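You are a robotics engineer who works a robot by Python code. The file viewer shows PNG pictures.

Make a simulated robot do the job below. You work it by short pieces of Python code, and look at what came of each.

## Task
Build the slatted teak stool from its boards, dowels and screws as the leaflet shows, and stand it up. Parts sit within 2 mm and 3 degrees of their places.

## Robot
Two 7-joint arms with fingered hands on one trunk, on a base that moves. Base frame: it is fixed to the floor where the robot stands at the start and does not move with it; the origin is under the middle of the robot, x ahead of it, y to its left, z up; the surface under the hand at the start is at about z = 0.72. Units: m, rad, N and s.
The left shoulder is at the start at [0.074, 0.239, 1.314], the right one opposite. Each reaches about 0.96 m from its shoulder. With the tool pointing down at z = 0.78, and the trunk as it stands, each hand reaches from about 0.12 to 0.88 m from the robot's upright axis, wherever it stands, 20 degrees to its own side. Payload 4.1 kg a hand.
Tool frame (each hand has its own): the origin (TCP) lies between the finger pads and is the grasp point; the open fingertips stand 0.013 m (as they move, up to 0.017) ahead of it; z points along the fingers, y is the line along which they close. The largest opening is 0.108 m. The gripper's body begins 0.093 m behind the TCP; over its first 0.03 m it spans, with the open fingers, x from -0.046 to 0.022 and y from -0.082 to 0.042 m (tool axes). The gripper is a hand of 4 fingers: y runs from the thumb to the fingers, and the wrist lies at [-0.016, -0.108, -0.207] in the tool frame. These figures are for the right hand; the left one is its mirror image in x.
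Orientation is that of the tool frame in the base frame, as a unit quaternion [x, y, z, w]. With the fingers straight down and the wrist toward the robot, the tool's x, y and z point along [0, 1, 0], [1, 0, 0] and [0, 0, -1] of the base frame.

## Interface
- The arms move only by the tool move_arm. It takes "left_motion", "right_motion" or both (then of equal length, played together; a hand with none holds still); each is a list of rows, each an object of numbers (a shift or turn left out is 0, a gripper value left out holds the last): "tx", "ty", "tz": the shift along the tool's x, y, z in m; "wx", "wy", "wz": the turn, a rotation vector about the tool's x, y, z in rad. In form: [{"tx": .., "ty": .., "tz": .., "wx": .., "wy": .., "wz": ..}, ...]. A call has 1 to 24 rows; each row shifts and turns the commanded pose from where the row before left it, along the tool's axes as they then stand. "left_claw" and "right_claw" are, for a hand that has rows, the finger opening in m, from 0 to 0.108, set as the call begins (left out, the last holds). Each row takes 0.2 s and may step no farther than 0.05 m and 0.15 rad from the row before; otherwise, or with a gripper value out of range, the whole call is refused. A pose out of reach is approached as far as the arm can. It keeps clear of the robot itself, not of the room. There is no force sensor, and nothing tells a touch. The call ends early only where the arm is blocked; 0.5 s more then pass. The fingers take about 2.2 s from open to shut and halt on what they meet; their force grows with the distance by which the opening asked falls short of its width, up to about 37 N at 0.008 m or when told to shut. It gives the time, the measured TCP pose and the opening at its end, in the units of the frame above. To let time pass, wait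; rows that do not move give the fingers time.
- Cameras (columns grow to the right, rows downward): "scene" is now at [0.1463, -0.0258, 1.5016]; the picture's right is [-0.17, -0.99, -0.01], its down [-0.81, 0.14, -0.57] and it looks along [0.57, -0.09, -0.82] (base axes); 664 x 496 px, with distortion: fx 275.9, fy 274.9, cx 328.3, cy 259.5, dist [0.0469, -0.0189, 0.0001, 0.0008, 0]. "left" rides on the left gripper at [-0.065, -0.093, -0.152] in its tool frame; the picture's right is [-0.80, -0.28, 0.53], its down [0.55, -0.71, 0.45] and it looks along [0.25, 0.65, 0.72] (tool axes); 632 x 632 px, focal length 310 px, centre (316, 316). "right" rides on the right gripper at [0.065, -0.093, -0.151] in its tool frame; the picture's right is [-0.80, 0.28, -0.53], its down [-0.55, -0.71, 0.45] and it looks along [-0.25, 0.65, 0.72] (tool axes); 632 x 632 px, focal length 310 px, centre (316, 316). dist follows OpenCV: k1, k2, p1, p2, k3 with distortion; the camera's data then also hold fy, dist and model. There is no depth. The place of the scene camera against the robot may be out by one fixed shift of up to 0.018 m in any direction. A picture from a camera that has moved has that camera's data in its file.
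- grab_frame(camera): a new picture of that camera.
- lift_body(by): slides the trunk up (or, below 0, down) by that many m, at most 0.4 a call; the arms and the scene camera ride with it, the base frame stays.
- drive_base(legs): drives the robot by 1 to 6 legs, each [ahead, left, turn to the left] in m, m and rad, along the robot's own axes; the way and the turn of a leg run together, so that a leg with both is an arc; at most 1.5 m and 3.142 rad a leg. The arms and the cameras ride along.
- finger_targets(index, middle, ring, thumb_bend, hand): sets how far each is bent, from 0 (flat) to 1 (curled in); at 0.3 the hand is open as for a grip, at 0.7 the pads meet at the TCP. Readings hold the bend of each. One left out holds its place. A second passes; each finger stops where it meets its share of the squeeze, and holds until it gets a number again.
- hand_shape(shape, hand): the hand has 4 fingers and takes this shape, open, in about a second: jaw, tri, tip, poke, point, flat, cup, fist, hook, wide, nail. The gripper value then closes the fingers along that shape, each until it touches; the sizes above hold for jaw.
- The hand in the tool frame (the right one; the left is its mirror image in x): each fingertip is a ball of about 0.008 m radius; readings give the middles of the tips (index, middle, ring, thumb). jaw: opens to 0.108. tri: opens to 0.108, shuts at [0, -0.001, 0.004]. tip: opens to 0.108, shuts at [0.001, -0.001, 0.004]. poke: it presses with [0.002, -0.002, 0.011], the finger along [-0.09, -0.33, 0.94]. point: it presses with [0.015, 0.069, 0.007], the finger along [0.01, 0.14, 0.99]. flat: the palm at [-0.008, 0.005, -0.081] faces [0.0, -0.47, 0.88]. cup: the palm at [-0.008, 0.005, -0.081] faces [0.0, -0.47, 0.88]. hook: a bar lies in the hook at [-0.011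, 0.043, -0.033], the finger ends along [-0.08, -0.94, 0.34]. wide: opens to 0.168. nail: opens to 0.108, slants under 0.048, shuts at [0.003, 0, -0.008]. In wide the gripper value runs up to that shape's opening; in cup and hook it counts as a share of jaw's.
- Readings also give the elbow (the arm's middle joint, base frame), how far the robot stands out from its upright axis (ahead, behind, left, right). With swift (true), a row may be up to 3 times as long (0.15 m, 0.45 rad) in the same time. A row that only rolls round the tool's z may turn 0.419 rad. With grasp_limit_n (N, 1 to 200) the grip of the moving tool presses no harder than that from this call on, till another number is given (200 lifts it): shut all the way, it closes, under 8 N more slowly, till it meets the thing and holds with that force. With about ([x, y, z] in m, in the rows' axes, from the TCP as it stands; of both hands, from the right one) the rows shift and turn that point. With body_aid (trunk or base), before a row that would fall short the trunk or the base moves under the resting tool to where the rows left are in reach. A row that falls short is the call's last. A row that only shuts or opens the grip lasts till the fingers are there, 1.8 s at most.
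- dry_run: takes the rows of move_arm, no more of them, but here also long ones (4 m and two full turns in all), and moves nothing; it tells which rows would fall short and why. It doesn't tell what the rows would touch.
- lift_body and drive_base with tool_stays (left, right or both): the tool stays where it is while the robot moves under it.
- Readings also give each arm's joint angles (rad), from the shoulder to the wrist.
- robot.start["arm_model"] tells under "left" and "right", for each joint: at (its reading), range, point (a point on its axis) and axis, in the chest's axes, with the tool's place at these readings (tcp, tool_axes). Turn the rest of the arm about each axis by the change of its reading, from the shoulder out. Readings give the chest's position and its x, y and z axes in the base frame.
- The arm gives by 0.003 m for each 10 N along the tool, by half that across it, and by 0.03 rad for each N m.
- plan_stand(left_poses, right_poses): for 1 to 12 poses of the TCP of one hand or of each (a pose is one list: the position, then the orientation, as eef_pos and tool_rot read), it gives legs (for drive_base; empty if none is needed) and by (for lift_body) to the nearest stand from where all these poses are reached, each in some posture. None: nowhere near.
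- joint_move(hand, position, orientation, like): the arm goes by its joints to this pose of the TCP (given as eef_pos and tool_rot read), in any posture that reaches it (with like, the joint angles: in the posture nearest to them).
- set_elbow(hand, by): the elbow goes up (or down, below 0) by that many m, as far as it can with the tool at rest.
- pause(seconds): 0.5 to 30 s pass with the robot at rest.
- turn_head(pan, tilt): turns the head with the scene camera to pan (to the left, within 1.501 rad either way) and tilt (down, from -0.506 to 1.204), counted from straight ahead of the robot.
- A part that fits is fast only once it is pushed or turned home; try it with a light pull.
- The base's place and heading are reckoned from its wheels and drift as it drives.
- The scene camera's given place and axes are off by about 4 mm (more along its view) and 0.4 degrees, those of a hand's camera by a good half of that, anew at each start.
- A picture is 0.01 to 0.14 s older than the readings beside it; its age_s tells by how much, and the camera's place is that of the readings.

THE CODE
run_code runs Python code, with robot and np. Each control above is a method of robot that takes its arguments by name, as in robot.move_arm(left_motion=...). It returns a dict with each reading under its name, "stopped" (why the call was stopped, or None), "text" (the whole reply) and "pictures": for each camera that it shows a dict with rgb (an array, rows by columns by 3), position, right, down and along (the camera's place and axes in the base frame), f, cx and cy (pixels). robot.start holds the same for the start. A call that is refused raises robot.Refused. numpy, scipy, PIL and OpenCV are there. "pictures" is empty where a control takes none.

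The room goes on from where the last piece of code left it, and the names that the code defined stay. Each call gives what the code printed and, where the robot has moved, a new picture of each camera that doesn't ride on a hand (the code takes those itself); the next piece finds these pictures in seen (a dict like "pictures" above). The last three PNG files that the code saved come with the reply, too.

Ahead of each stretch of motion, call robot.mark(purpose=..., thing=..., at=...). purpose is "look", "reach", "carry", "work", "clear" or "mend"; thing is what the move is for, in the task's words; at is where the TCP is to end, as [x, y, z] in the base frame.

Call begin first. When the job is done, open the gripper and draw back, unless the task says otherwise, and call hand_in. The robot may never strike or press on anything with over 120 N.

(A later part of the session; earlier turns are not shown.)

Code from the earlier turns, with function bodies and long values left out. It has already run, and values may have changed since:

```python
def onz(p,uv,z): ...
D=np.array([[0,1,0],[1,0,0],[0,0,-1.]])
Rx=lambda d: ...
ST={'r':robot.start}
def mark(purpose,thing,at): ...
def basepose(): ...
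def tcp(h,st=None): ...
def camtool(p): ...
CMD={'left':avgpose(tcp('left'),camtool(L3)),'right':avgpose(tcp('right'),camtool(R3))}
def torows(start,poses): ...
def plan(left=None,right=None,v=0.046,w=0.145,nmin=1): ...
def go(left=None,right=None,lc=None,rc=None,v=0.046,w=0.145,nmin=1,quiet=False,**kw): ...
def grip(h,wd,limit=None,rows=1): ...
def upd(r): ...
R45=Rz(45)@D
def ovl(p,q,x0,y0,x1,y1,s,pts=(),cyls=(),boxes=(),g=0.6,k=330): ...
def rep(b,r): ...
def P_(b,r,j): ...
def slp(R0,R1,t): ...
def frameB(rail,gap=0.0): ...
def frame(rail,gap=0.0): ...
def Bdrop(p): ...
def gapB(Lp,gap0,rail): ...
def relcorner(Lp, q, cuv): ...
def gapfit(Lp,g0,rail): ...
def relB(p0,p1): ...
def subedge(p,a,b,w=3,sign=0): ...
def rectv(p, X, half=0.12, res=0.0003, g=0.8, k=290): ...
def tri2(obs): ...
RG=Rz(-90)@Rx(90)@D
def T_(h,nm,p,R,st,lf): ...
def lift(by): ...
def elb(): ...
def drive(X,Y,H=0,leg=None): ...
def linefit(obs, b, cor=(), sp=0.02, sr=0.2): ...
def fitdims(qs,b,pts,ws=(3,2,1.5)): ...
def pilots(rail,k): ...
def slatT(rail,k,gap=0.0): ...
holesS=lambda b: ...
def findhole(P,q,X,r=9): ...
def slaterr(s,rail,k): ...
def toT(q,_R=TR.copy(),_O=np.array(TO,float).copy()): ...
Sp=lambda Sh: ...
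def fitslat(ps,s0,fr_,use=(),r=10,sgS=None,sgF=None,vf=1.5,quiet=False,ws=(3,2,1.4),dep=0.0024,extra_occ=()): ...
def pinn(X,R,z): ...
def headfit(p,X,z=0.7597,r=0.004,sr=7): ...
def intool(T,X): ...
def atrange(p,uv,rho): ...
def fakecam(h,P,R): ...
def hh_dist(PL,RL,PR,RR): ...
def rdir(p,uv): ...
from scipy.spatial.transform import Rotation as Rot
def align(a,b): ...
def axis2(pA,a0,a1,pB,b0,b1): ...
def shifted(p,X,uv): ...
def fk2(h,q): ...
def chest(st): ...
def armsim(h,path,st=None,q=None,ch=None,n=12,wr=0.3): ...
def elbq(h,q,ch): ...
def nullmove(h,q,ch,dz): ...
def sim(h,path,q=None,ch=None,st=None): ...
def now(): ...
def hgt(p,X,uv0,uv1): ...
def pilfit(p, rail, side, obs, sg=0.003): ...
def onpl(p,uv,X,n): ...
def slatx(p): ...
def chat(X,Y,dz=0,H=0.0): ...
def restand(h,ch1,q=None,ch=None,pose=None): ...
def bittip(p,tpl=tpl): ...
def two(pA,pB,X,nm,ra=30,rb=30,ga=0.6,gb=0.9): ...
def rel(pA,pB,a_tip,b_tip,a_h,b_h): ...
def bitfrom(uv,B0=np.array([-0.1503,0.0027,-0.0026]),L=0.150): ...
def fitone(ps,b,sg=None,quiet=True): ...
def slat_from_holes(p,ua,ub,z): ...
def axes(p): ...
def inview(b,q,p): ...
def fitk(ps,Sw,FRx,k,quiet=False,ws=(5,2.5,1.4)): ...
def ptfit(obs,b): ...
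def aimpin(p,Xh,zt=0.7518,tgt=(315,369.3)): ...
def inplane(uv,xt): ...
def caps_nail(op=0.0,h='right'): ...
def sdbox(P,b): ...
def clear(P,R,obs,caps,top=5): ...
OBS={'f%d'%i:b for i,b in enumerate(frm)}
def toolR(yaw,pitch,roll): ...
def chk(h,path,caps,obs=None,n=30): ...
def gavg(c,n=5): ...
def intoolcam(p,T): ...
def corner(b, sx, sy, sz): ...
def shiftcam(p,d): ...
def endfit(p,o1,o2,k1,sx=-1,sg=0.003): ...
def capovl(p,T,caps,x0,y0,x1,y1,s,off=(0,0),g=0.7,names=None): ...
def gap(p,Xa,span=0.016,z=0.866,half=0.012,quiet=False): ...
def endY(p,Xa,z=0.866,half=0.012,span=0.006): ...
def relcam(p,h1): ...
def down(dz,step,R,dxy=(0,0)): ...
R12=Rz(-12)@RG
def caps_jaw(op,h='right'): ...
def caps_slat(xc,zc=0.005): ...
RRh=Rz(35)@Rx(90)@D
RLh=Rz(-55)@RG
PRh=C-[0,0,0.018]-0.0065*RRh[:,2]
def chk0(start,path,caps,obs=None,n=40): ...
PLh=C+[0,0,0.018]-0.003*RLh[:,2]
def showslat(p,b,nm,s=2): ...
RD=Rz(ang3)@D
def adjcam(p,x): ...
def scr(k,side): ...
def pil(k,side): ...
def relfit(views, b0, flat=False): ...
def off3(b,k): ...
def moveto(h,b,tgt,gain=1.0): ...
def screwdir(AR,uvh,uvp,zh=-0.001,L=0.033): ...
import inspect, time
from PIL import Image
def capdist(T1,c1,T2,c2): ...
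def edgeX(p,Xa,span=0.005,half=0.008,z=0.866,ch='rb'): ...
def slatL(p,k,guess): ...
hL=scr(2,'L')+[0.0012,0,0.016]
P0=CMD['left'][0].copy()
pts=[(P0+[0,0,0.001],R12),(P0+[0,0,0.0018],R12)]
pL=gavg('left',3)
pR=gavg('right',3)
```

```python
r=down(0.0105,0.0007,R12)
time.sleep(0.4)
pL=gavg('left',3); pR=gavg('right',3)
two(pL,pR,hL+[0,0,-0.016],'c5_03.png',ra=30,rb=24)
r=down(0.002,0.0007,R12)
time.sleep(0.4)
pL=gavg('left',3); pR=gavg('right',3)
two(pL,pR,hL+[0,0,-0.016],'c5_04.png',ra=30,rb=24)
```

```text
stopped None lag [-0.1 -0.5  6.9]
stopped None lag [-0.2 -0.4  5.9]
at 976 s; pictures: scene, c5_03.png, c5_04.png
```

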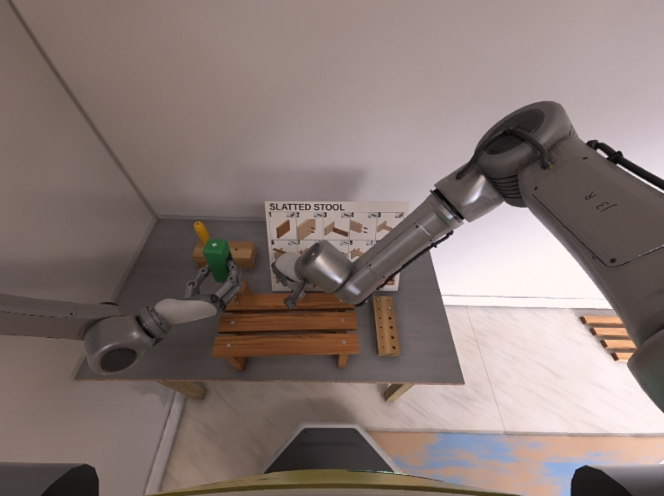

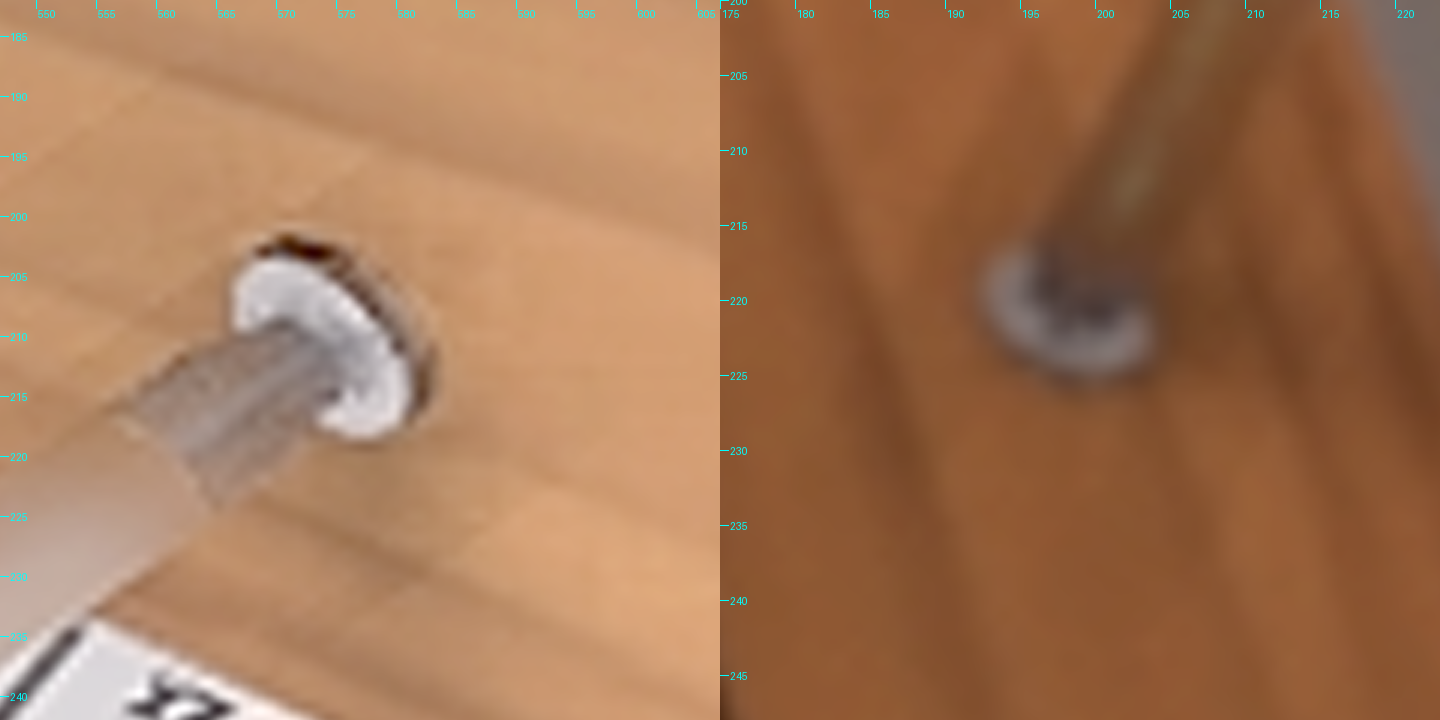

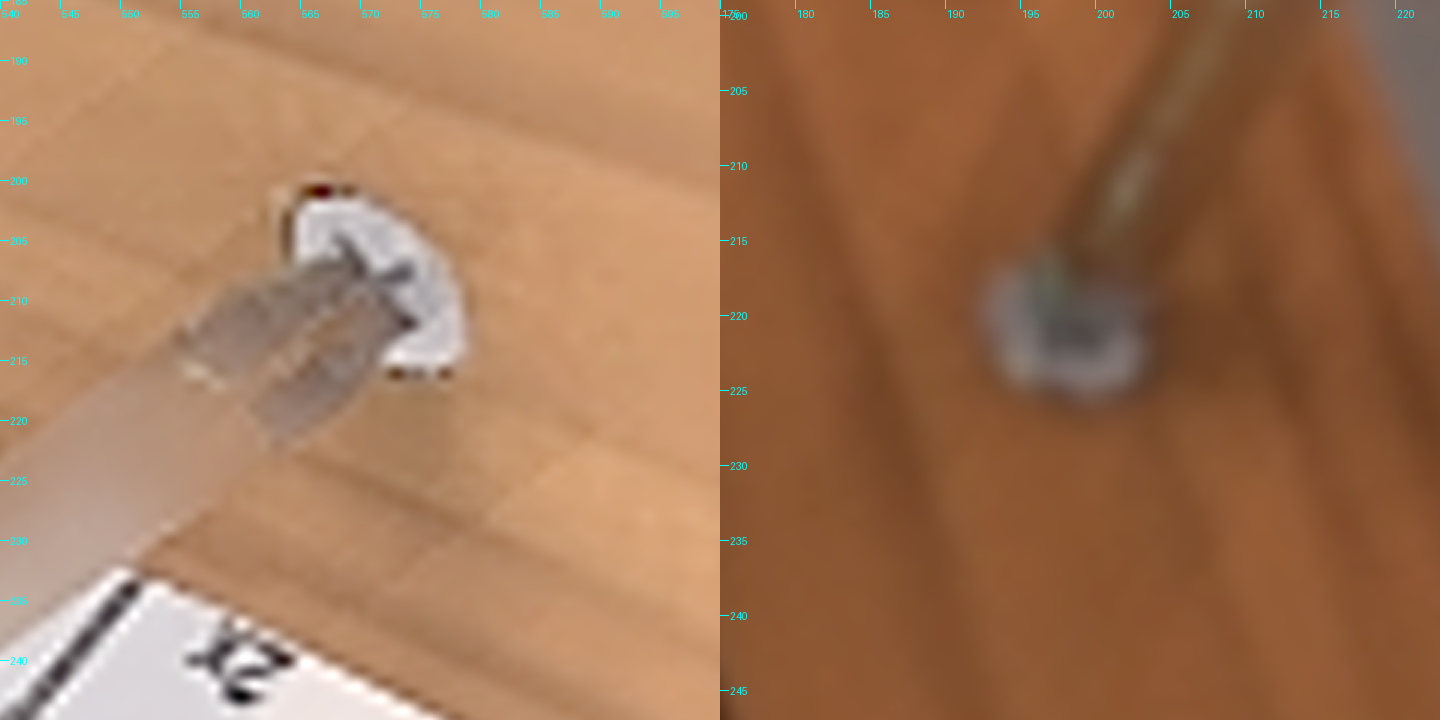

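```python
r=down(0.002,0.0007,R12)
time.sleep(0.4)
pL=gavg('left',3); pR=gavg('right',3)
two(pL,pR,hL+[0,0,-0.016],'c5_05.png',ra=30,rb=24)
print(ST['r']['left_grip_width'],ST['r']['left_fingertips'])
```

```text
stopped None lag [-0.2 -0.2  7.6]
0.0272 [[-0.0087, 0.0232, 0.0039], [0.0106, 0.0232, 0.005], [0.0265, 0.0232, 0.0017], [0.001, -0.0293, 0.0024]]
at 977 s; pictures: scene, c5_05.png
```

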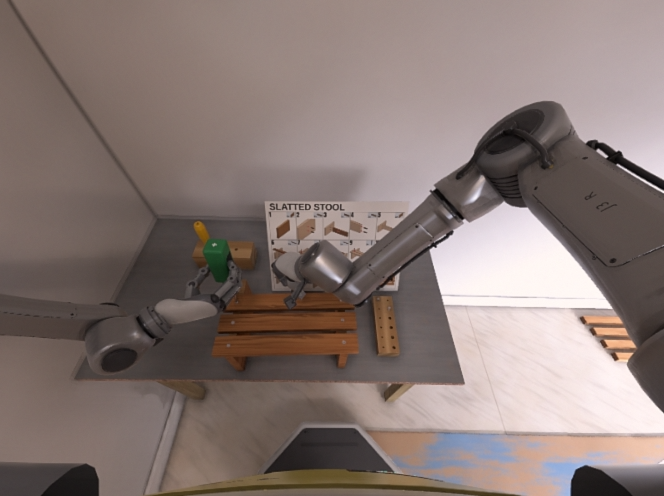

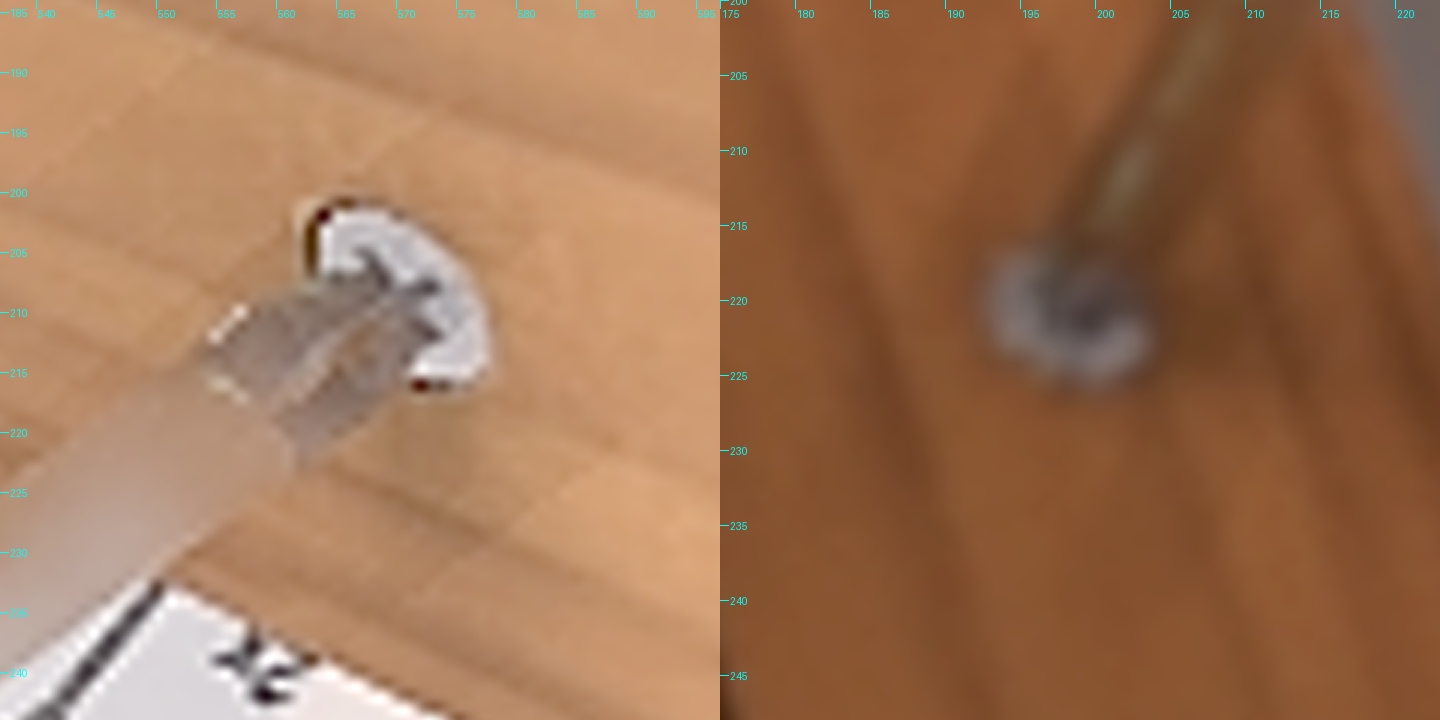

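```python
P0=CMD['left'][0].copy()
BT=np.array([-0.148,0.0,-0.010])
HB=np.array([0.402,0.179,0.788])
Ph=HB+[0.003,-0.001,0.014]-RG@BT; print(Ph)
path=[(P0+[0,0,0.02],R12),(P0+[0.01,0.003,0.04],R12),(np.array([0.27,0.15,1.045]),slp(R12,RG,0.7)),(np.array([0.39,0.175,0.99]),RG),(Ph+[0,0,0.008],RG),(Ph,RG)]
capsD=caps_jaw(0.028,'left')+[('bit',np.array([-0.05,0,0]),BT,0.004),('body',np.array([0.08,0,0]),np.array([-0.04,0,0]),0.025)]
OB=dict(OBS)
chk('left',path,capsD,{k:v for k,v in OB.items() if k not in('drv',)},n=50)
mark('carry','power driver',Ph)
go(left=path)
time.sleep(0.5)
pL=gavg('left',5); pR=gavg('right',5)
two(pL,pR,HB+[0,0,0.008],'c5_06.png',ra=45,rb=24)
```

```text
[0.415 0.178 0.95 ]
[((-8.7, 'bit', 's3'), np.float64(0.02)), ((-8.5, 'bit', 's3'), np.float64(0.0)), ((-2.2, 'bit', 's3'), np.float64(0.04)), ((4.1, 'bit', 's3'), np.float64(0.06)), ((10.0, 'bit', 'blk'), np.float64(1.0)), ((11.0, 'bit', 's3'), np.float64(0.08))]
rows 9 t 979.6
left tcp [0.4141 0.1779 0.9495] off(mm) [-0.9 -0.1 -0.5] rot(mrad) [ -3.  -6. -13.] grip 0.0272 q [ 0.96  0.94 -1.86  1.05 -1.84 -0.99  1.86]
at 980 s; pictures: scene, c5_06.png
```

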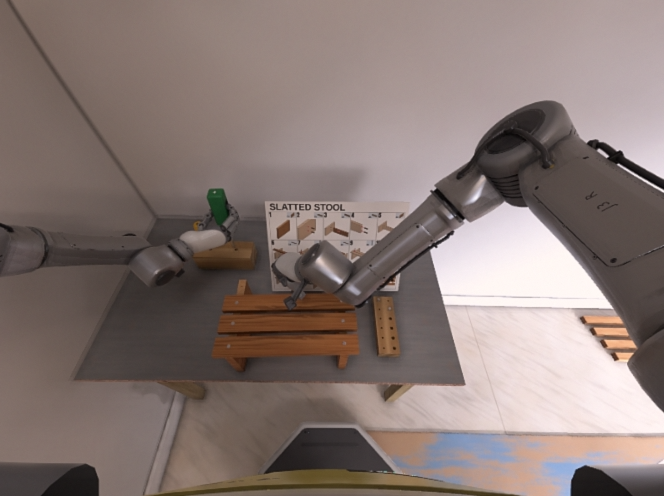

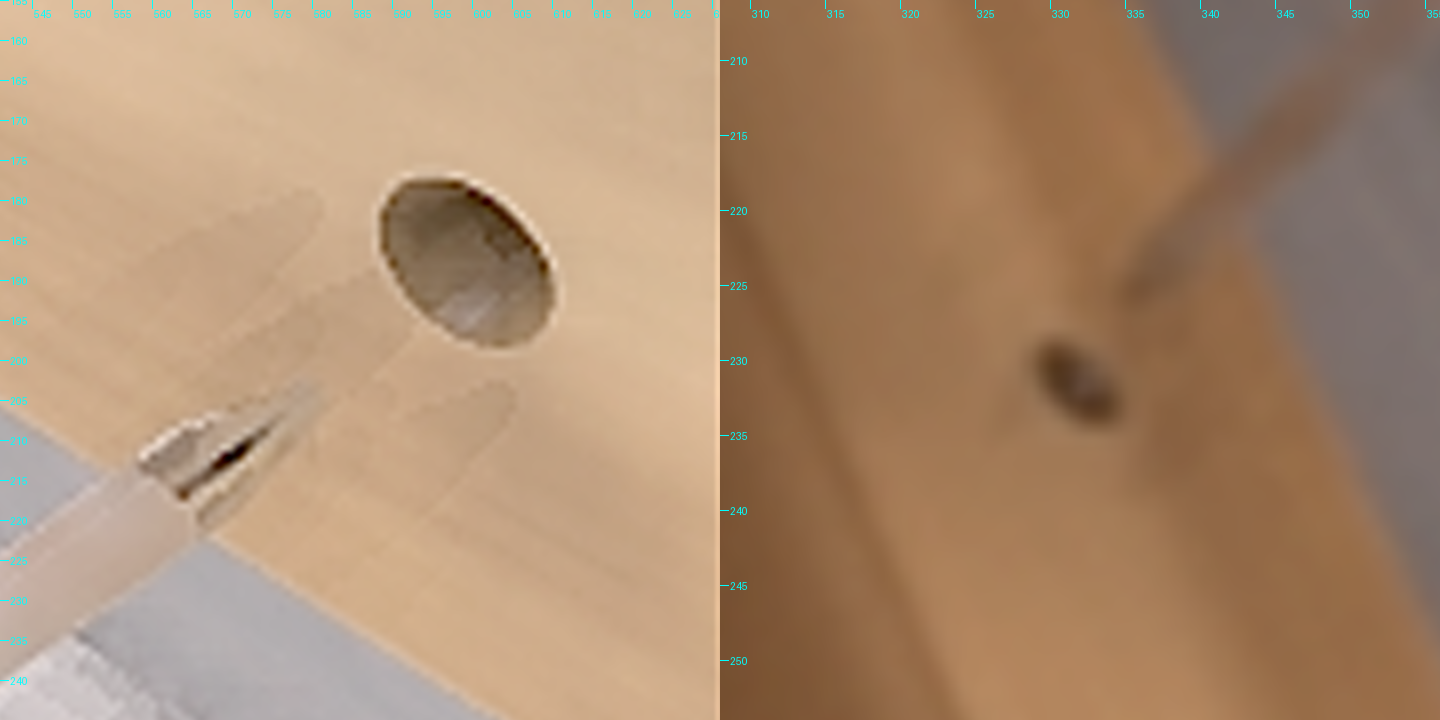

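```python
dv,tp,hd=rel(pL,pR,np.array([581.,203.3]),np.array([335.,226.5]),np.array([599.3,187.7]),np.array([331.8,231.6]))
T=camtool(pL); BT=intool(T,tp); print(BT)
axD=BT-np.array([0,0.0,-0.001]); Q=align(T[1]@axD,np.array([0,0,-1.])); print(np.degrees(Rot.from_matrix(Q).as_rotvec()))
Rn=Q@RG; P0=CMD['left'][0].copy(); tip0=P0+RG@BT
P1=tip0+dv+[0,0,0.003]-Rn@BT; print(P1)
go(left=[(P1+[0,0,0.002],Rn),(P1+[0,0,-0.004],Rn)],v=0.006,w=0.05)
time.sleep(0.4)
pL=gavg('left',4); pR=gavg('right',4)
two(pL,pR,HB+[0,0,0.003],'c5_07.png',ra=45,rb=24)
```

```text
tip [0.4015 0.1805 0.801 ] head [0.4015 0.1787 0.7917] head-tip mm [-0.1 -1.8 -9.3] res [-3.9  4.8 -1.2  0.8] [-3.9  4.7 -1.2  0.7]
[-0.1483 -0.0028 -0.0142]
[-0.9871 -4.679   0.    ]
[0.4028 0.1788 0.9444]
rows 4 t 980.9
left tcp [0.4021 0.1782 0.939 ] off(mm) [-0.7 -0.6 -1.4] rot(mrad) [  0.  -1. -10.] grip 0.0271 q [ 0.89  0.91 -1.83  1.   -1.85 -1.08  1.81]
at 981 s; pictures: scene, c5_07.png
```

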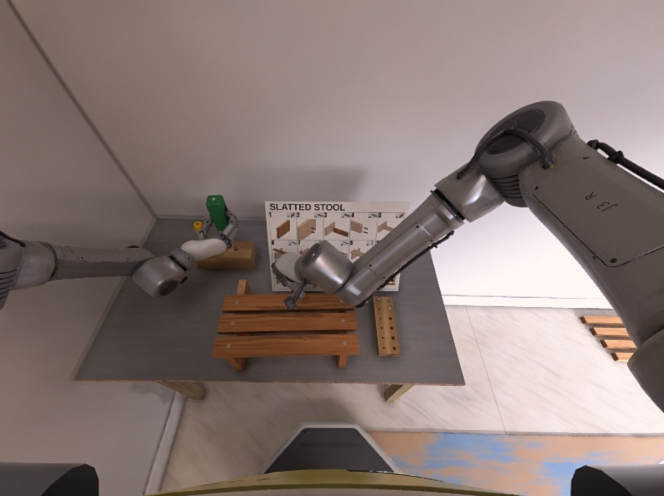

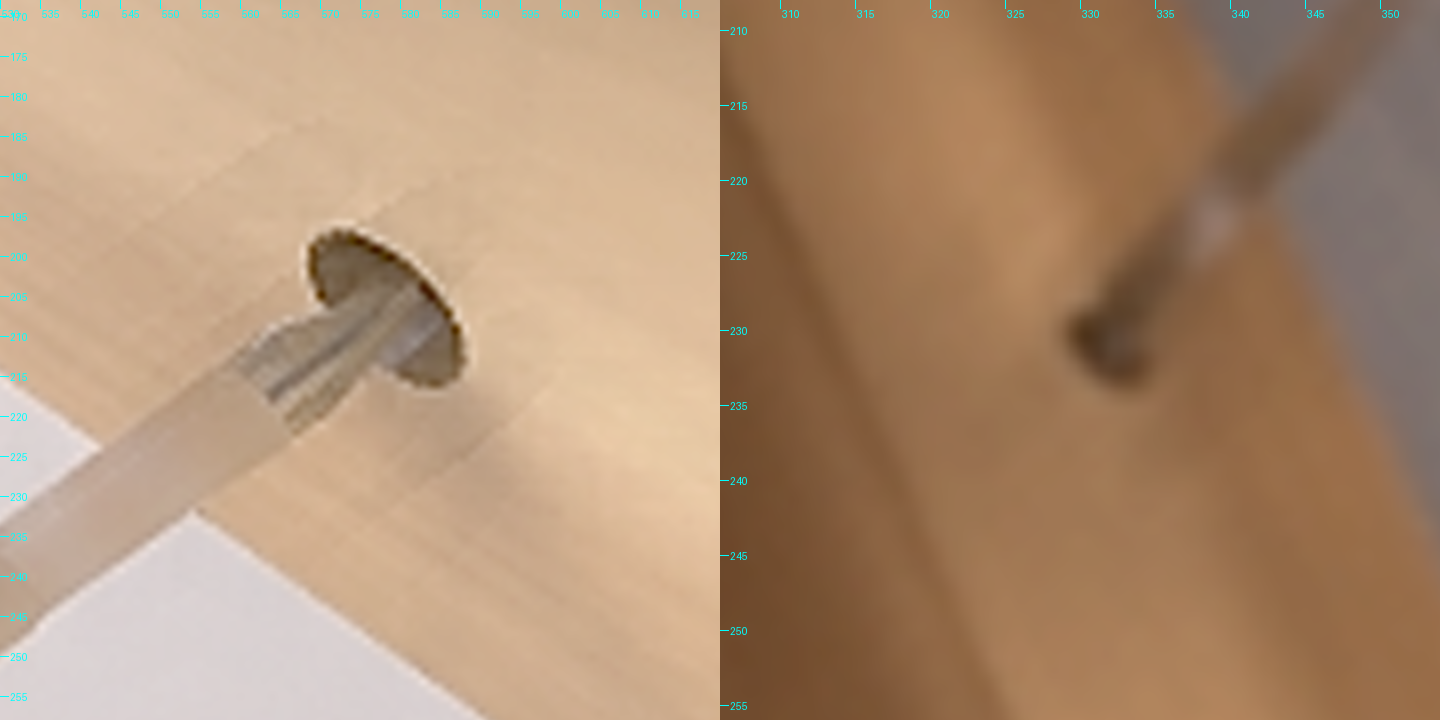

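```python
P0=CMD['left'][0].copy(); Pe=np.array([P0[0],P0[1],0.8757])
mark('carry','power driver',Pe)
go(left=[(Pe+[0,0,0.01],Rn),(Pe,Rn)],v=0.014)
mark('clear','power driver',[0.33,0.185,0.91])
r=grip('left',0.075)
pathL=[(np.array([0.37,0.1785,0.884]),Rn),(np.array([0.335,0.18,0.905]),Rn)]
go(left=pathL,v=0.025)
time.sleep(0.4)
pL=gavg('left',3)
Image.fromarray(np.asarray(pL['rgb']).astype(np.uint8)).save('c5_08.png')
print(RRh,RLh,PRh,PLh,RD)
```

```text
rows 6 t 982.6
left tcp [0.4018 0.1768 0.8759] off(mm) [-1.  -2.   0.2] rot(mrad) [  2.  -3. -10.] grip 0.0278 q [ 0.8   0.74 -1.83  0.68 -1.89 -1.17  1.92]
left grip 0.0725 bend [0.42, 0.42, 0.42, 0.44] tips [[-0.0087, 0.0464, 0.0037], [0.0107, 0.0447, 0.0034], [0.0268, 0.0458, 0.0011], [0.0049, -0.0447, 0.0016]]
rows 5 t 986.3
left tcp [0.3328 0.1807 0.9043] off(mm) [-2.2  0.7 -0.7] rot(mrad) [ 2. -0. -7.] grip 0.0726 q [ 0.78  0.94 -1.82  1.09 -1.85 -1.14  1.69]
[[-0.      0.8192 -0.5736]
 [ 0.      0.5736  0.8192]
 [ 1.      0.     -0.    ]] [[ 0.     -0.8192  0.5736]
 [-0.     -0.5736 -0.8192]
 [ 1.      0.     -0.    ]] [ 0.1437 -0.0653  1.072 ] [ 0.1383 -0.0575  1.108 ] [[-0.0333  0.9994  0.    ]
 [ 0.9994  0.0333  0.    ]
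 [ 0.      0.     -1.    ]]
at 986 s; pictures: scene, c5_08.png
```

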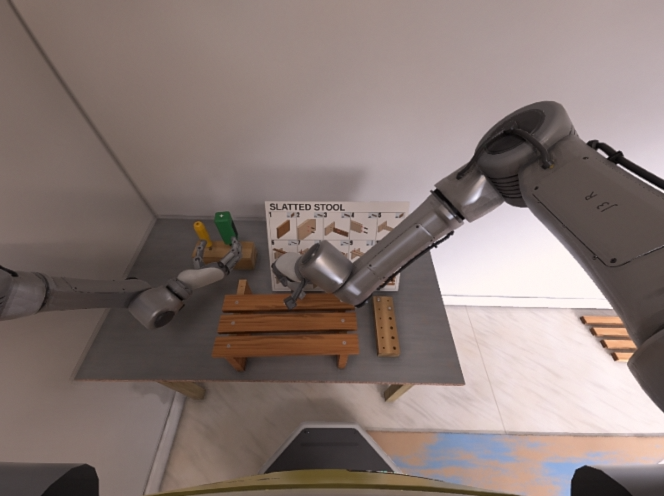

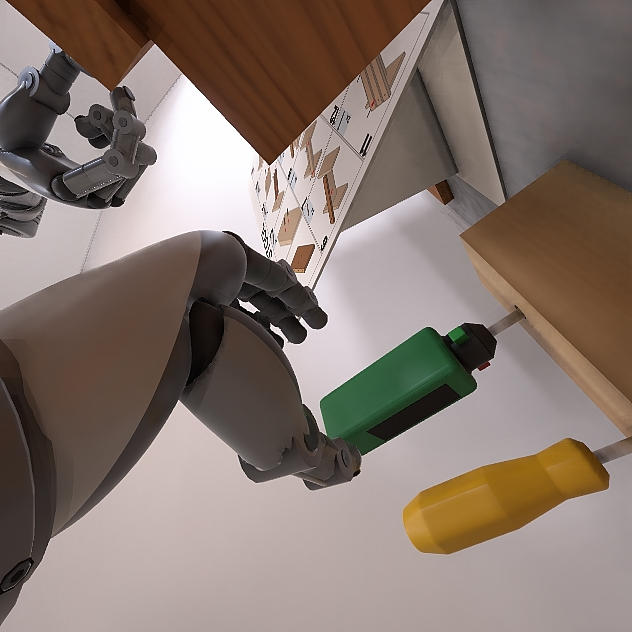

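```python
print(basepose(),ST['r']['chest position'],chest(now()))
R20=Rx(20)@D
pth=[(np.array([0.25,-0.35,0.98]),slp(R45,R20,0.6)),(np.array([0.42,-0.46,0.90]),R20),(np.array([0.535,-0.43,0.79]),R20),(np.array([0.535,-0.42,0.732]),R20),(np.array([0.525,-0.61,0.735]),R20),(np.array([0.525,-0.55,0.79]),slp(R20,D,0.5)),(np.array([0.525,-0.47,0.7345]),D),(np.array([0.525,-0.5,0.9]),D)]
for X_,Y_,dz in [(-0.312,-0.161,-0.25),(-0.312,-0.161,-0.32),(-0.25,-0.161,-0.15),(-0.22,-0.18,-0.1),(-0.22,-0.18,-0.05)]:
    print(X_,Y_,dz); sim('right',pth,ch=chat(X_,Y_,dz),st=now())
```

```text
[-0.3116 -0.1611 -0.0003] [0.4655, 0.3585, 1.3697] (array([-0.3085, -0.1287,  1.3697]), array([[ 1.    , -0.0006,  0.0039],
       [ 0.0006,  0.9997,  0.0218],
       [-0.0039, -0.0218,  0.9998]]))
-0.312 -0.161 -0.25
  [ 0.25 -0.35  0.98] [ 2.21  1.4  -2.52  2.29  0.81 -0.29  1.55] elb [-0.062 -0.622  1.362] wr [ 0.16 -0.44  1.18] mg 0.05 j3
  [ 0.42 -0.46  0.9 ] [ 1.88  1.12 -2.54  1.64  1.02  0.08  1.66] elb [ 0.044 -0.572  1.3  ] wr [ 0.31 -0.55  1.09] mg 0.03 j3
  [ 0.535 -0.43   0.79 ] [ 1.57  0.64 -2.73  0.94  1.11  0.42  1.95] elb [ 0.14  -0.457  1.157] wr [ 0.43 -0.52  0.98] mg -0.16 j3
  [ 0.535 -0.42   0.732] [ 1.44  0.57 -2.7   0.81  1.14  0.42  1.93] elb [ 0.141 -0.447  1.101] wr [ 0.43 -0.51  0.92] mg -0.13 j3
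  [ 0.525 -0.61   0.735] [ 0.87  0.64 -3.39 -0.35  1.39  1.02  2.58] elb [ 0.021 -0.555  0.923] wr [ 0.36 -0.61  0.91] mg -0.83 j3
  [ 0.525 -0.55   0.79 ] [ 1.12  0.64 -3.46 -0.11  1.28  0.86  2.56] elb [ 0.081 -0.532  0.996] wr [ 0.42 -0.6   0.99] mg -0.90 j3
  [ 0.525 -0.47   0.734] [ 1.06  0.54 -3.66 -0.31  1.06  0.74  2.91] elb [ 0.076 -0.512  0.965] wr [ 0.42 -0.49  0.94] mg -1.09 j3
  [ 0.525 -0.5    0.9  ] [ 1.2   0.72 -3.67 -0.47  1.06  1.03  2.98] elb [ 0.083 -0.554  1.04 ] wr [ 0.42 -0.52  1.11] mg -1.10 j3
-0.312 -0.161 -0.32
  [ 0.25 -0.35  0.98] [ 2.58  1.28 -2.77  2.28  1.29 -0.17  1.25] elb [-0.096 -0.572  1.365] wr [ 0.16 -0.44  1.18] mg -0.20 j3
  [ 0.42 -0.46  0.9 ] [ 2.18  0.89 -2.98  1.66  1.34  0.37  1.61] elb [ 0.053 -0.48   1.305] wr [ 0.31 -0.55  1.09] mg -0.42 j3
  [ 0.535 -0.43   0.79 ] [ 1.75  0.6  -2.97  1.06  1.3   0.53  1.93] elb [ 0.141 -0.426  1.147] wr [ 0.43 -0.52  0.98] mg -0.41 j3
  [ 0.535 -0.42   0.732] [ 1.65  0.57 -2.9   1.    1.36  0.48  1.85] elb [ 0.147 -0.425  1.103] wr [ 0.43 -0.51  0.92] mg -0.33 j3
  [ 0.525 -0.61   0.735] [ 3.95 -0.06 -6.54  3.44  2.74  2.27  0.89] elb [-0.551 -0.152  1.258] wr [-0.27 -0.27  1.1 ] mg -3.97 j3
  [ 0.525 -0.55   0.79 ] [11.01  3.42 11.92  0.93  8.13  7.25  8.24] elb [ 0.111 -0.375  1.05 ] wr [ 0.38 -0.57  0.97] mg -9.36 j3
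  [ 0.525 -0.47   0.734] [10.94  3.51 11.86  0.74  8.08  6.99  8.42] elb [ 0.108 -0.353  1.017] wr [ 0.42 -0.49  0.94] mg -9.29 j3
  [ 0.525 -0.5    0.9  ] [11.17  3.42 11.75  0.83  7.94  7.22  8.51] elb [ 0.11  -0.359  1.109] wr [ 0.42 -0.52  1.11] mg -9.19 j3
-0.25 -0.161 -0.15
  [ 0.25 -0.35  0.98] [ 1.69  1.49 -2.25  2.39  0.26 -0.46  1.82] elb [ 0.005 -0.671  1.368] wr [ 0.16 -0.44  1.18] mg 0.12 j4
  [ 0.42 -0.46  0.9 ] [ 1.39  1.29 -2.07  1.72  0.37 -0.11  1.99] elb [ 0.067 -0.651  1.297] wr [ 0.31 -0.55  1.09] mg 0.50 j3
  [ 0.535 -0.43   0.79 ] [ 1.24  0.84 -2.08  1.06  0.52  0.11  1.97] elb [ 0.159 -0.548  1.184] wr [ 0.43 -0.52  0.98] mg 0.48 j3
  [ 0.535 -0.42   0.732] [ 1.13  0.73 -2.03  0.89  0.54  0.15  1.92] elb [ 0.159 -0.524  1.128] wr [ 0.43 -0.51  0.92] mg 0.54 j3
  [ 0.525 -0.61   0.735] [ 1.1   0.6  -3.05  0.48  1.51  0.79  1.82] elb [ 0.149 -0.508  1.082] wr [ 0.41 -0.67  0.92] mg -0.49 j3
  [ 0.525 -0.55   0.79 ] [ 1.49  0.61 -2.96  1.07  1.76  0.46  1.29] elb [ 0.201 -0.462  1.22 ] wr [ 0.42 -0.6   0.99] mg -0.39 j3
  [ 0.525 -0.47   0.734] [ 1.51  0.3  -3.08  1.09  2.4   0.32  0.87] elb [ 0.213 -0.353  1.186] wr [ 0.42 -0.49  0.94] mg -0.51 j3
  [ 0.525 -0.5    0.9  ] [ 1.85  0.52 -3.03  1.41  2.14  0.28  0.92] elb [ 0.202 -0.388  1.345] wr [ 0.42 -0.52  1.11] mg -0.46 j3
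-0.22 -0.18 -0.1
  [ 0.25 -0.35  0.98] [ 1.46  1.43 -2.16  2.41  0.02 -0.57  1.96] elb [ 0.056 -0.693  1.373] wr [ 0.16 -0.44  1.18] mg 0.10 j4
  [ 0.42 -0.46  0.9 ] [ 1.2   1.28 -1.93  1.73  0.1  -0.19  2.16] elb [ 0.09  -0.681  1.302] wr [ 0.31 -0.55  1.09] mg 0.64 j3
  [ 0.535 -0.43   0.79 ] [ 1.08  0.83 -1.89  1.06  0.22  0.04  2.11] elb [ 0.17  -0.58   1.187] wr [ 0.43 -0.52  0.98] mg 0.68 j3
  [ 0.535 -0.42   0.732] [ 0.97  0.7  -1.82  0.86  0.23  0.09  2.04] elb [ 0.166 -0.549  1.13 ] wr [ 0.43 -0.51  0.92] mg 0.75 j3
  [ 0.525 -0.61   0.735] [ 0.75  0.56 -3.5  -0.14  1.71  0.78  2.22] elb [ 0.086 -0.559  1.031] wr [ 0.4  -0.65  0.93] mg -0.94 j3
  [ 0.525 -0.55   0.79 ] [ 0.76  0.65 -3.67 -0.45  1.5   0.66  2.64] elb [ 0.078 -0.594  1.053] wr [ 0.42 -0.6   0.99] mg -1.11 j3
  [ 0.525 -0.47   0.734] [ 0.8   0.55 -3.91 -0.5   1.15  0.5   3.09] elb [ 0.101 -0.564  1.049] wr [ 0.42 -0.49  0.94] mg -1.35 j3
  [ 0.525 -0.5    0.9  ] [ 0.9   0.81 -3.91 -0.85  1.13  0.8   3.27] elb [ 0.096 -0.636  1.129] wr [ 0.42 -0.52  1.11] mg -1.35 j3
-0.22 -0.18 -0.05
  [ 0.25 -0.35  0.98] [ 1.3   1.35 -2.1   2.32 -0.13 -0.58  2.04] elb [ 0.073 -0.69   1.382] wr [ 0.16 -0.44  1.18] mg 0.20 j4
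  [ 0.42 -0.46  0.9 ] [ 1.06  1.2  -1.83  1.62 -0.04 -0.17  2.24] elb [ 0.094 -0.678  1.307] wr [ 0.31 -0.55  1.09] mg 0.73 j3
  [ 0.535 -0.43   0.79 ] [ 0.97  0.72 -1.8   0.84  0.1   0.13  2.16] elb [ 0.164 -0.557  1.184] wr [ 0.43 -0.52  0.98] mg 0.76 j3
  [ 0.535 -0.42   0.732] [ 0.87  0.52 -1.77  0.5   0.17  0.25  2.06] elb [ 0.157 -0.498  1.122] wr [ 0.43 -0.51  0.92] mg 0.46 j4
  [ 0.525 -0.61   0.735] [22.48  3.07 -6.55 12.33  7.62  0.05  9.03] elb [-0.029 -0.597  1.09 ] wr [ 0.26 -0.72  0.94] mg -19.51 j1
  [ 0.525 -0.55   0.79 ] [23.07  3.32 -6.26 13.03  7.92  0.52  8.  ] elb [ 0.145 -0.464  1.168] wr [ 0.41 -0.59  0.99] mg -20.11 j1
  [ 0.525 -0.47   0.734] [22.98  3.45 -6.2  12.87  7.49  0.25  8.33] elb [ 0.127 -0.422  1.125] wr [ 0.41 -0.47  0.94] mg -20.01 j1
  [ 0.525 -0.5    0.9  ] [22.79  3.28 -6.21 12.    6.86  0.82  9.11] elb [ 0.078 -0.501  1.101] wr [ 0.42 -0.52  1.11] mg -19.82 j1
at 986 s; pictures: none, as the robot has not moved
```

```python
pS=gavg('scene',3)
print('stack',onz(pS,np.array([583.,318.]),0.03),onz(pS,np.array([616.,360.]),0.03),onz(pS,np.array([660.,362.]),0.03))
print([ (k,ST['r'][k]) for k in ST['r'] if 'stands' in k or 'out' in k])
pth=[(np.array([0.25,-0.35,0.98]),slp(R45,R20,0.6)),(np.array([0.42,-0.46,0.90]),R20),(np.array([0.535,-0.43,0.79]),R20),(np.array([0.535,-0.42,0.732]),R20),(np.array([0.515,-0.60,0.733]),Rx(5)@D),(np.array([0.515,-0.55,0.79]),D),(np.array([0.515,-0.46,0.7345]),D),(np.array([0.5,-0.55,0.85]),D),(np.array([0.4,-0.5,1.03]),D)]
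for X_,Y_,dz in [(-0.225,-0.2,-0.15),(-0.225,-0.2,-0.12),(-0.225,-0.18,-0.17),(-0.24,-0.22,-0.17)]:
    print(X_,Y_,dz); sim('right',pth,ch=chat(X_,Y_,dz),st=now())
```

```text
stack [ 0.5111 -1.6518  0.03  ] [ 0.2706 -1.7004  0.03  ] [ 0.2612 -1.9361  0.03  ]
[("left joints allow a turn about the tool's z of", [4.712, -1.222]), ('stands out', [0.662, 0.289, 0.609, 0.305])]
-0.225 -0.2 -0.15
  [ 0.25 -0.35  0.98] [ 1.64  1.44 -2.19  2.49  0.21 -0.61  1.9 ] elb [ 0.05  -0.702  1.359] wr [ 0.16 -0.44  1.18] mg 0.03 j4
  [ 0.42 -0.46  0.9 ] [ 1.38  1.3  -2.02  1.84  0.29 -0.24  2.06] elb [ 0.089 -0.693  1.295] wr [ 0.31 -0.55  1.09] mg 0.54 j3
  [ 0.535 -0.43   0.79 ] [ 1.22  0.89 -1.97  1.23  0.38 -0.04  2.04] elb [ 0.175 -0.603  1.187] wr [ 0.43 -0.52  0.98] mg 0.59 j3
  [ 0.535 -0.42   0.732] [ 1.09  0.78 -1.89  1.08  0.36 -0.02  1.99] elb [ 0.174 -0.583  1.131] wr [ 0.43 -0.51  0.92] mg 0.68 j3
  [ 0.515 -0.6    0.733] [ 1.1   0.93 -2.05  1.    0.32  0.04  1.91] elb [ 0.15  -0.628  1.157] wr [ 0.41 -0.63  0.94] mg 0.52 j3
  [ 0.515 -0.55   0.79 ] [ 1.35  0.96 -2.24  1.3   0.35 -0.18  1.99] elb [ 0.171 -0.615  1.233] wr [ 0.41 -0.57  1.  ] mg 0.32 j3
  [ 0.515 -0.46   0.734] [ 1.28  0.79 -2.19  1.27  0.34 -0.33  2.04] elb [ 0.195 -0.569  1.187] wr [ 0.41 -0.48  0.94] mg 0.38 j3
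  [ 0.5  -0.55  0.85] [ 1.51  1.06 -2.34  1.48  0.4  -0.22  1.96] elb [ 0.158 -0.625  1.294] wr [ 0.39 -0.57  1.06] mg 0.23 j3
  [ 0.4  -0.5   1.03] [ 2.18  1.25 -2.72  2.08  0.62 -0.39  1.87] elb [ 0.067 -0.626  1.467] wr [ 0.29 -0.52  1.24] mg -0.15 j3
-0.225 -0.2 -0.12
  [ 0.25 -0.35  0.98] [ 1.53  1.4  -2.16  2.44  0.11 -0.62  1.95] elb [ 0.063 -0.702  1.365] wr [ 0.16 -0.44  1.18] mg 0.07 j4
  [ 0.42 -0.46  0.9 ] [ 1.28  1.27 -1.97  1.79  0.19 -0.23  2.12] elb [ 0.094 -0.693  1.299] wr [ 0.31 -0.55  1.09] mg 0.60 j3
  [ 0.535 -0.43   0.79 ] [ 1.15  0.84 -1.93  1.14  0.3  -0.01  2.08] elb [ 0.174 -0.595  1.188] wr [ 0.43 -0.52  0.98] mg 0.63 j3
  [ 0.535 -0.42   0.732] [ 1.03  0.72 -1.86  0.95  0.29  0.03  2.03] elb [ 0.171 -0.57   1.131] wr [ 0.43 -0.51  0.92] mg 0.71 j3
  [ 0.515 -0.6    0.733] [ 1.03  0.87 -2.    0.87  0.25  0.09  1.95] elb [ 0.149 -0.617  1.154] wr [ 0.41 -0.63  0.94] mg 0.57 j3
  [ 0.515 -0.55   0.79 ] [ 1.28  0.92 -2.21  1.21  0.26 -0.16  2.05] elb [ 0.172 -0.61   1.235] wr [ 0.41 -0.57  1.  ] mg 0.35 j3
  [ 0.515 -0.46   0.734] [ 1.22  0.74 -2.18  1.17  0.28 -0.29  2.1 ] elb [ 0.194 -0.56   1.19 ] wr [ 0.41 -0.48  0.94] mg 0.38 j3
  [ 0.5  -0.55  0.85] [ 1.44  1.03 -2.31  1.41  0.3  -0.21  2.05] elb [ 0.163 -0.624  1.298] wr [ 0.39 -0.57  1.06] mg 0.26 j3
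  [ 0.4  -0.5   1.03] [ 2.08  1.24 -2.68  2.05  0.49 -0.4   1.97] elb [ 0.081 -0.63   1.476] wr [ 0.29 -0.52  1.24] mg -0.11 j3
-0.225 -0.18 -0.17
  [ 0.25 -0.35  0.98] [ 1.73  1.51 -2.25  2.5   0.3  -0.54  1.81] elb [ 0.022 -0.691  1.356] wr [ 0.16 -0.44  1.18] mg 0.01 j4
  [ 0.42 -0.46  0.9 ] [ 1.44  1.35 -2.08  1.85  0.36 -0.2   1.99] elb [ 0.078 -0.678  1.294] wr [ 0.31 -0.55  1.09] mg 0.49 j3
  [ 0.535 -0.43   0.79 ] [ 1.26  0.93 -2.01  1.27  0.45 -0.02  1.98] elb [ 0.171 -0.592  1.187] wr [ 0.43 -0.52  0.98] mg 0.56 j3
  [ 0.535 -0.42   0.732] [ 1.12  0.84 -1.91  1.13  0.42 -0.01  1.94] elb [ 0.171 -0.577  1.13 ] wr [ 0.43 -0.51  0.92] mg 0.65 j3
  [ 0.515 -0.6    0.733] [ 1.14  0.97 -2.09  1.02  0.39  0.07  1.86] elb [ 0.148 -0.615  1.155] wr [ 0.41 -0.63  0.94] mg 0.47 j3
  [ 0.515 -0.55   0.79 ] [ 1.38  1.01 -2.26  1.31  0.4  -0.15  1.93] elb [ 0.164 -0.603  1.229] wr [ 0.41 -0.57  1.  ] mg 0.30 j3
  [ 0.515 -0.46   0.734] [ 1.3   0.85 -2.18  1.31  0.37 -0.31  1.99] elb [ 0.188 -0.565  1.183] wr [ 0.41 -0.48  0.94] mg 0.38 j3
  [ 0.5  -0.55  0.85] [ 1.56  1.09 -2.37  1.49  0.45 -0.18  1.9 ] elb [ 0.15  -0.612  1.289] wr [ 0.39 -0.57  1.06] mg 0.19 j3
  [ 0.4  -0.5   1.03] [ 2.27  1.25 -2.81  2.06  0.68 -0.32  1.8 ] elb [ 0.053 -0.603  1.463] wr [ 0.29 -0.52  1.24] mg -0.24 j3
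-0.24 -0.22 -0.17
  [ 0.25 -0.35  0.98] [ 1.71  1.39 -2.17  2.48  0.32 -0.62  1.89] elb [ 0.05  -0.706  1.354] wr [ 0.16 -0.44  1.18] mg 0.03 j4
  [ 0.42 -0.46  0.9 ] [ 1.46  1.27 -2.05  1.85  0.4  -0.27  2.01] elb [ 0.087 -0.7    1.289] wr [ 0.31 -0.55  1.09] mg 0.51 j3
  [ 0.535 -0.43   0.79 ] [ 1.29  0.86 -2.03  1.24  0.51 -0.06  1.99] elb [ 0.173 -0.605  1.185] wr [ 0.43 -0.52  0.98] mg 0.54 j3
  [ 0.535 -0.42   0.732] [ 1.16  0.76 -1.94  1.1   0.47 -0.05  1.95] elb [ 0.172 -0.588  1.129] wr [ 0.43 -0.51  0.92] mg 0.62 j3
  [ 0.515 -0.6    0.733] [ 1.19  0.91 -2.13  1.05  0.44  0.01  1.87] elb [ 0.15  -0.635  1.158] wr [ 0.41 -0.63  0.94] mg 0.44 j3
  [ 0.515 -0.55   0.79 ] [ 1.42  0.93 -2.29  1.32  0.47 -0.2   1.92] elb [ 0.167 -0.618  1.23 ] wr [ 0.41 -0.57  1.  ] mg 0.28 j3
  [ 0.515 -0.46   0.734] [ 1.34  0.76 -2.21  1.28  0.45 -0.34  1.99] elb [ 0.19  -0.573  1.182] wr [ 0.41 -0.48  0.94] mg 0.36 j3
  [ 0.5  -0.55  0.85] [ 1.58  1.02 -2.37  1.49  0.52 -0.23  1.9 ] elb [ 0.153 -0.628  1.289] wr [ 0.39 -0.57  1.06] mg 0.19 j3
  [ 0.4  -0.5   1.03] [ 2.22  1.19 -2.7   2.06  0.75 -0.39  1.81] elb [ 0.059 -0.626  1.46 ] wr [ 0.29 -0.52  1.24] mg -0.13 j3
at 986 s; pictures: none, as the robot has not moved
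```

```python
dB=np.array([0.0866,-0.039,-0.12])
PLw=PLh-0.085*RLh[:,2]
pathL=[(np.array([0.30,0.18,0.96]),Rn),(np.array([0.18,0.09,1.07]),slp(Rn,RLh,0.6)),(PLw,RLh)]
Pr=np.array([0.44,-0.475,0.88])-dB
pathR=[(np.array([0.19,-0.12,0.94]),R45),(np.array([0.23,-0.33,0.98]),slp(R45,R20,0.5)),(Pr,R20)]
ps,rs,n=plan(pathL,pathR)
print(n,min(capdist(a,caps_jaw(0.07,'left'),b,caps_nail(0.06)) for a,b in zip(ps['left'],ps['right'])))
chk('left',pathL,caps_jaw(0.07,'left'),OBS); chk('right',pathR,caps_nail(0.06),OBS)
print(clear(PLw+dB,RLh,OBS,caps_jaw(0.07,'left'),3),clear(Pr+dB,R20,OBS,caps_nail(0.06),3),clear(Pr+dB*[1,1,0],R20,OBS,caps_nail(0.06),2))
sim('left',pathL,st=now()); sim('right',pathR,st=now())
```

```text
13 (0.1188, 'f2', 'idx3')
[((35.1, 'f2', 'f1'), np.float64(0.0)), ((45.0, 'f2', 'f1'), np.float64(0.03)), ((53.3, 'f1', 'drv'), np.float64(0.07)), ((60.0, 'f1', 'drv'), np.float64(0.1)), ((66.9, 'f1', 'drv'), np.float64(0.14)), ((74.3, 'f1', 'drv'), np.float64(0.17))]
[((39.8, 'th1', 's3'), np.float64(0.0)), ((46.4, 'th1', 's3'), np.float64(0.03)), ((52.9, 'th1', 's3'), np.float64(0.07)), ((59.1, 'th1', 's3'), np.float64(0.1)), ((64.8, 'th1', 's3'), np.float64(0.14)), ((69.9, 'th1', 's3'), np.float64(0.17))]
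[(40.4, 'cam', 's3'), (51.9, 'cam', 's2'), (62.4, 'cam', 'f1')] [(86.0, 'idx3', 'wall'), (87.0, 'idx2', 'wall'), (92.9, 'th2', 'leaf')] [(86.0, 'idx3', 'wall'), (87.0, 'idx2', 'wall')]
  [0.3  0.18 0.96] [ 0.82  1.1  -1.81  1.38 -1.8  -1.07  1.55] elb [-0.013  0.411  1.249] wr [0.09 0.29 0.96] mg 0.75 j3
  [0.18 0.09 1.07] [ 1.18  1.32 -2.03  1.82 -2.28 -0.98  1.82] elb [-0.018  0.437  1.372] wr [0.07 0.29 1.08] mg 0.53 j3
  [0.09  0.012 1.108] [ 1.38  1.28 -2.14  2.02 -2.52 -0.93  1.98] elb [0.009 0.415 1.411] wr [0.06 0.24 1.12] mg 0.34 j5
  [ 0.19 -0.12  0.94] [ 1.43  0.64 -2.14  1.99  0.06 -0.68  1.84] elb [ 0.139 -0.46   1.368] wr [ 0.12 -0.21  1.15] mg 0.43 j3
  [ 0.23 -0.33  0.98] [ 1.25  1.2  -2.03  2.02 -0.09 -0.42  1.99] elb [ 0.022 -0.644  1.397] wr [ 0.14 -0.42  1.18] mg 0.49 j4
  [ 0.353 -0.436  1.   ] [ 1.24  1.22 -1.95  1.66  0.17 -0.16  2.14] elb [ 0.016 -0.648  1.401] wr [ 0.25 -0.52  1.19] mg 0.61 j3
at 986 s; pictures: none, as the robot has not moved
```

```python
pathL[-1]=(PLw+[0,0,0.012],RLh)
mark('reach','slat 4',[0.535,-0.42,0.732])
go(left=pathL,right=pathR,lc=0.07,rc=0.062)
print(ST['r']['right_fingertips'],ST['r']['right_bend'])
drive(-0.225,-0.2)
lift(-0.12)
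elb()
time.sleep(0.4)
pR=gavg('right',5); pL=gavg('left',5)
Image.fromarray(np.asarray(pR['rgb']).astype(np.uint8)).save('c5_09.png')
Image.fromarray(np.asarray(pL['rgb']).astype(np.uint8)).save('c5_10.png')
print(CMD)
```

```text
rows 13 t 990.2
left tcp [0.0864 0.0113 1.1174] off(mm) [-3.2 -0.8 -2.6] rot(mrad) [ 0. -3. -4.] grip 0.0686 q [ 1.4   1.32 -2.15  2.06 -2.54 -0.94  1.96]
right tcp [ 0.3514 -0.4392  0.9994] off(mm) [-2.  -3.2 -0.6] rot(mrad) [-2.  2. -4.] grip 0.0622 q [ 1.24  1.24 -1.94  1.72  0.17 -0.21  2.12]
[[-0.0001, 0.0383, -0.0014], [-0.0098, -0.004, -0.051], [-0.0273, -0.0073, -0.0605], [-0.0034, -0.0387, -0.0017]] [0.49, 0.93, 0.95, 0.41]
base [-0.2241 -0.197   0.0007] None
left tcp [ 0.1748 -0.029   1.1173] off(mm) [0. 0. 0.] rot(mrad) [0. 0. 0.] grip 0.0686 q [ 1.4   1.32 -2.15  2.06 -2.54 -0.94  1.96]
right tcp [ 0.4398 -0.4799  0.999 ] off(mm) [0. 0. 0.] rot(mrad) [0. 0. 0.] grip 0.0622 q [ 1.24  1.25 -1.94  1.73  0.17 -0.21  2.12]
chest 1.3675 1.2469 None
left tcp [ 0.1721 -0.0281  0.9991] off(mm) [-2.7  0.9  1.8] rot(mrad) [0. 0. 0.] grip 0.0686 q [ 1.41  1.33 -2.17  2.07 -2.54 -0.94  1.97]
right tcp [ 0.4391 -0.4819  0.8816] off(mm) [-0.7 -2.   2.6] rot(mrad) [-2. -0.  4.] grip 0.0622 q [ 1.25  1.25 -1.96  1.73  0.17 -0.22  2.13]
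elbows [0.078 0.353 1.302] [ 0.095 -0.737  1.26 ]
{'left': (array([ 0.1748, -0.029 ,  0.9973]), array([[-0.0028, -0.8215,  0.5703],
       [-0.0001, -0.5703, -0.8215],
       [ 1.    , -0.0024,  0.0016]])), 'right': (array([ 0.4398, -0.4799,  0.879 ]), array([[ 0.0079,  1.    ,  0.    ],
       [ 0.9402, -0.0075,  0.3405],
       [ 0.3405, -0.0027, -0.9402]]))}
at 994 s; pictures: scene, c5_09.png, c5_10.png
```

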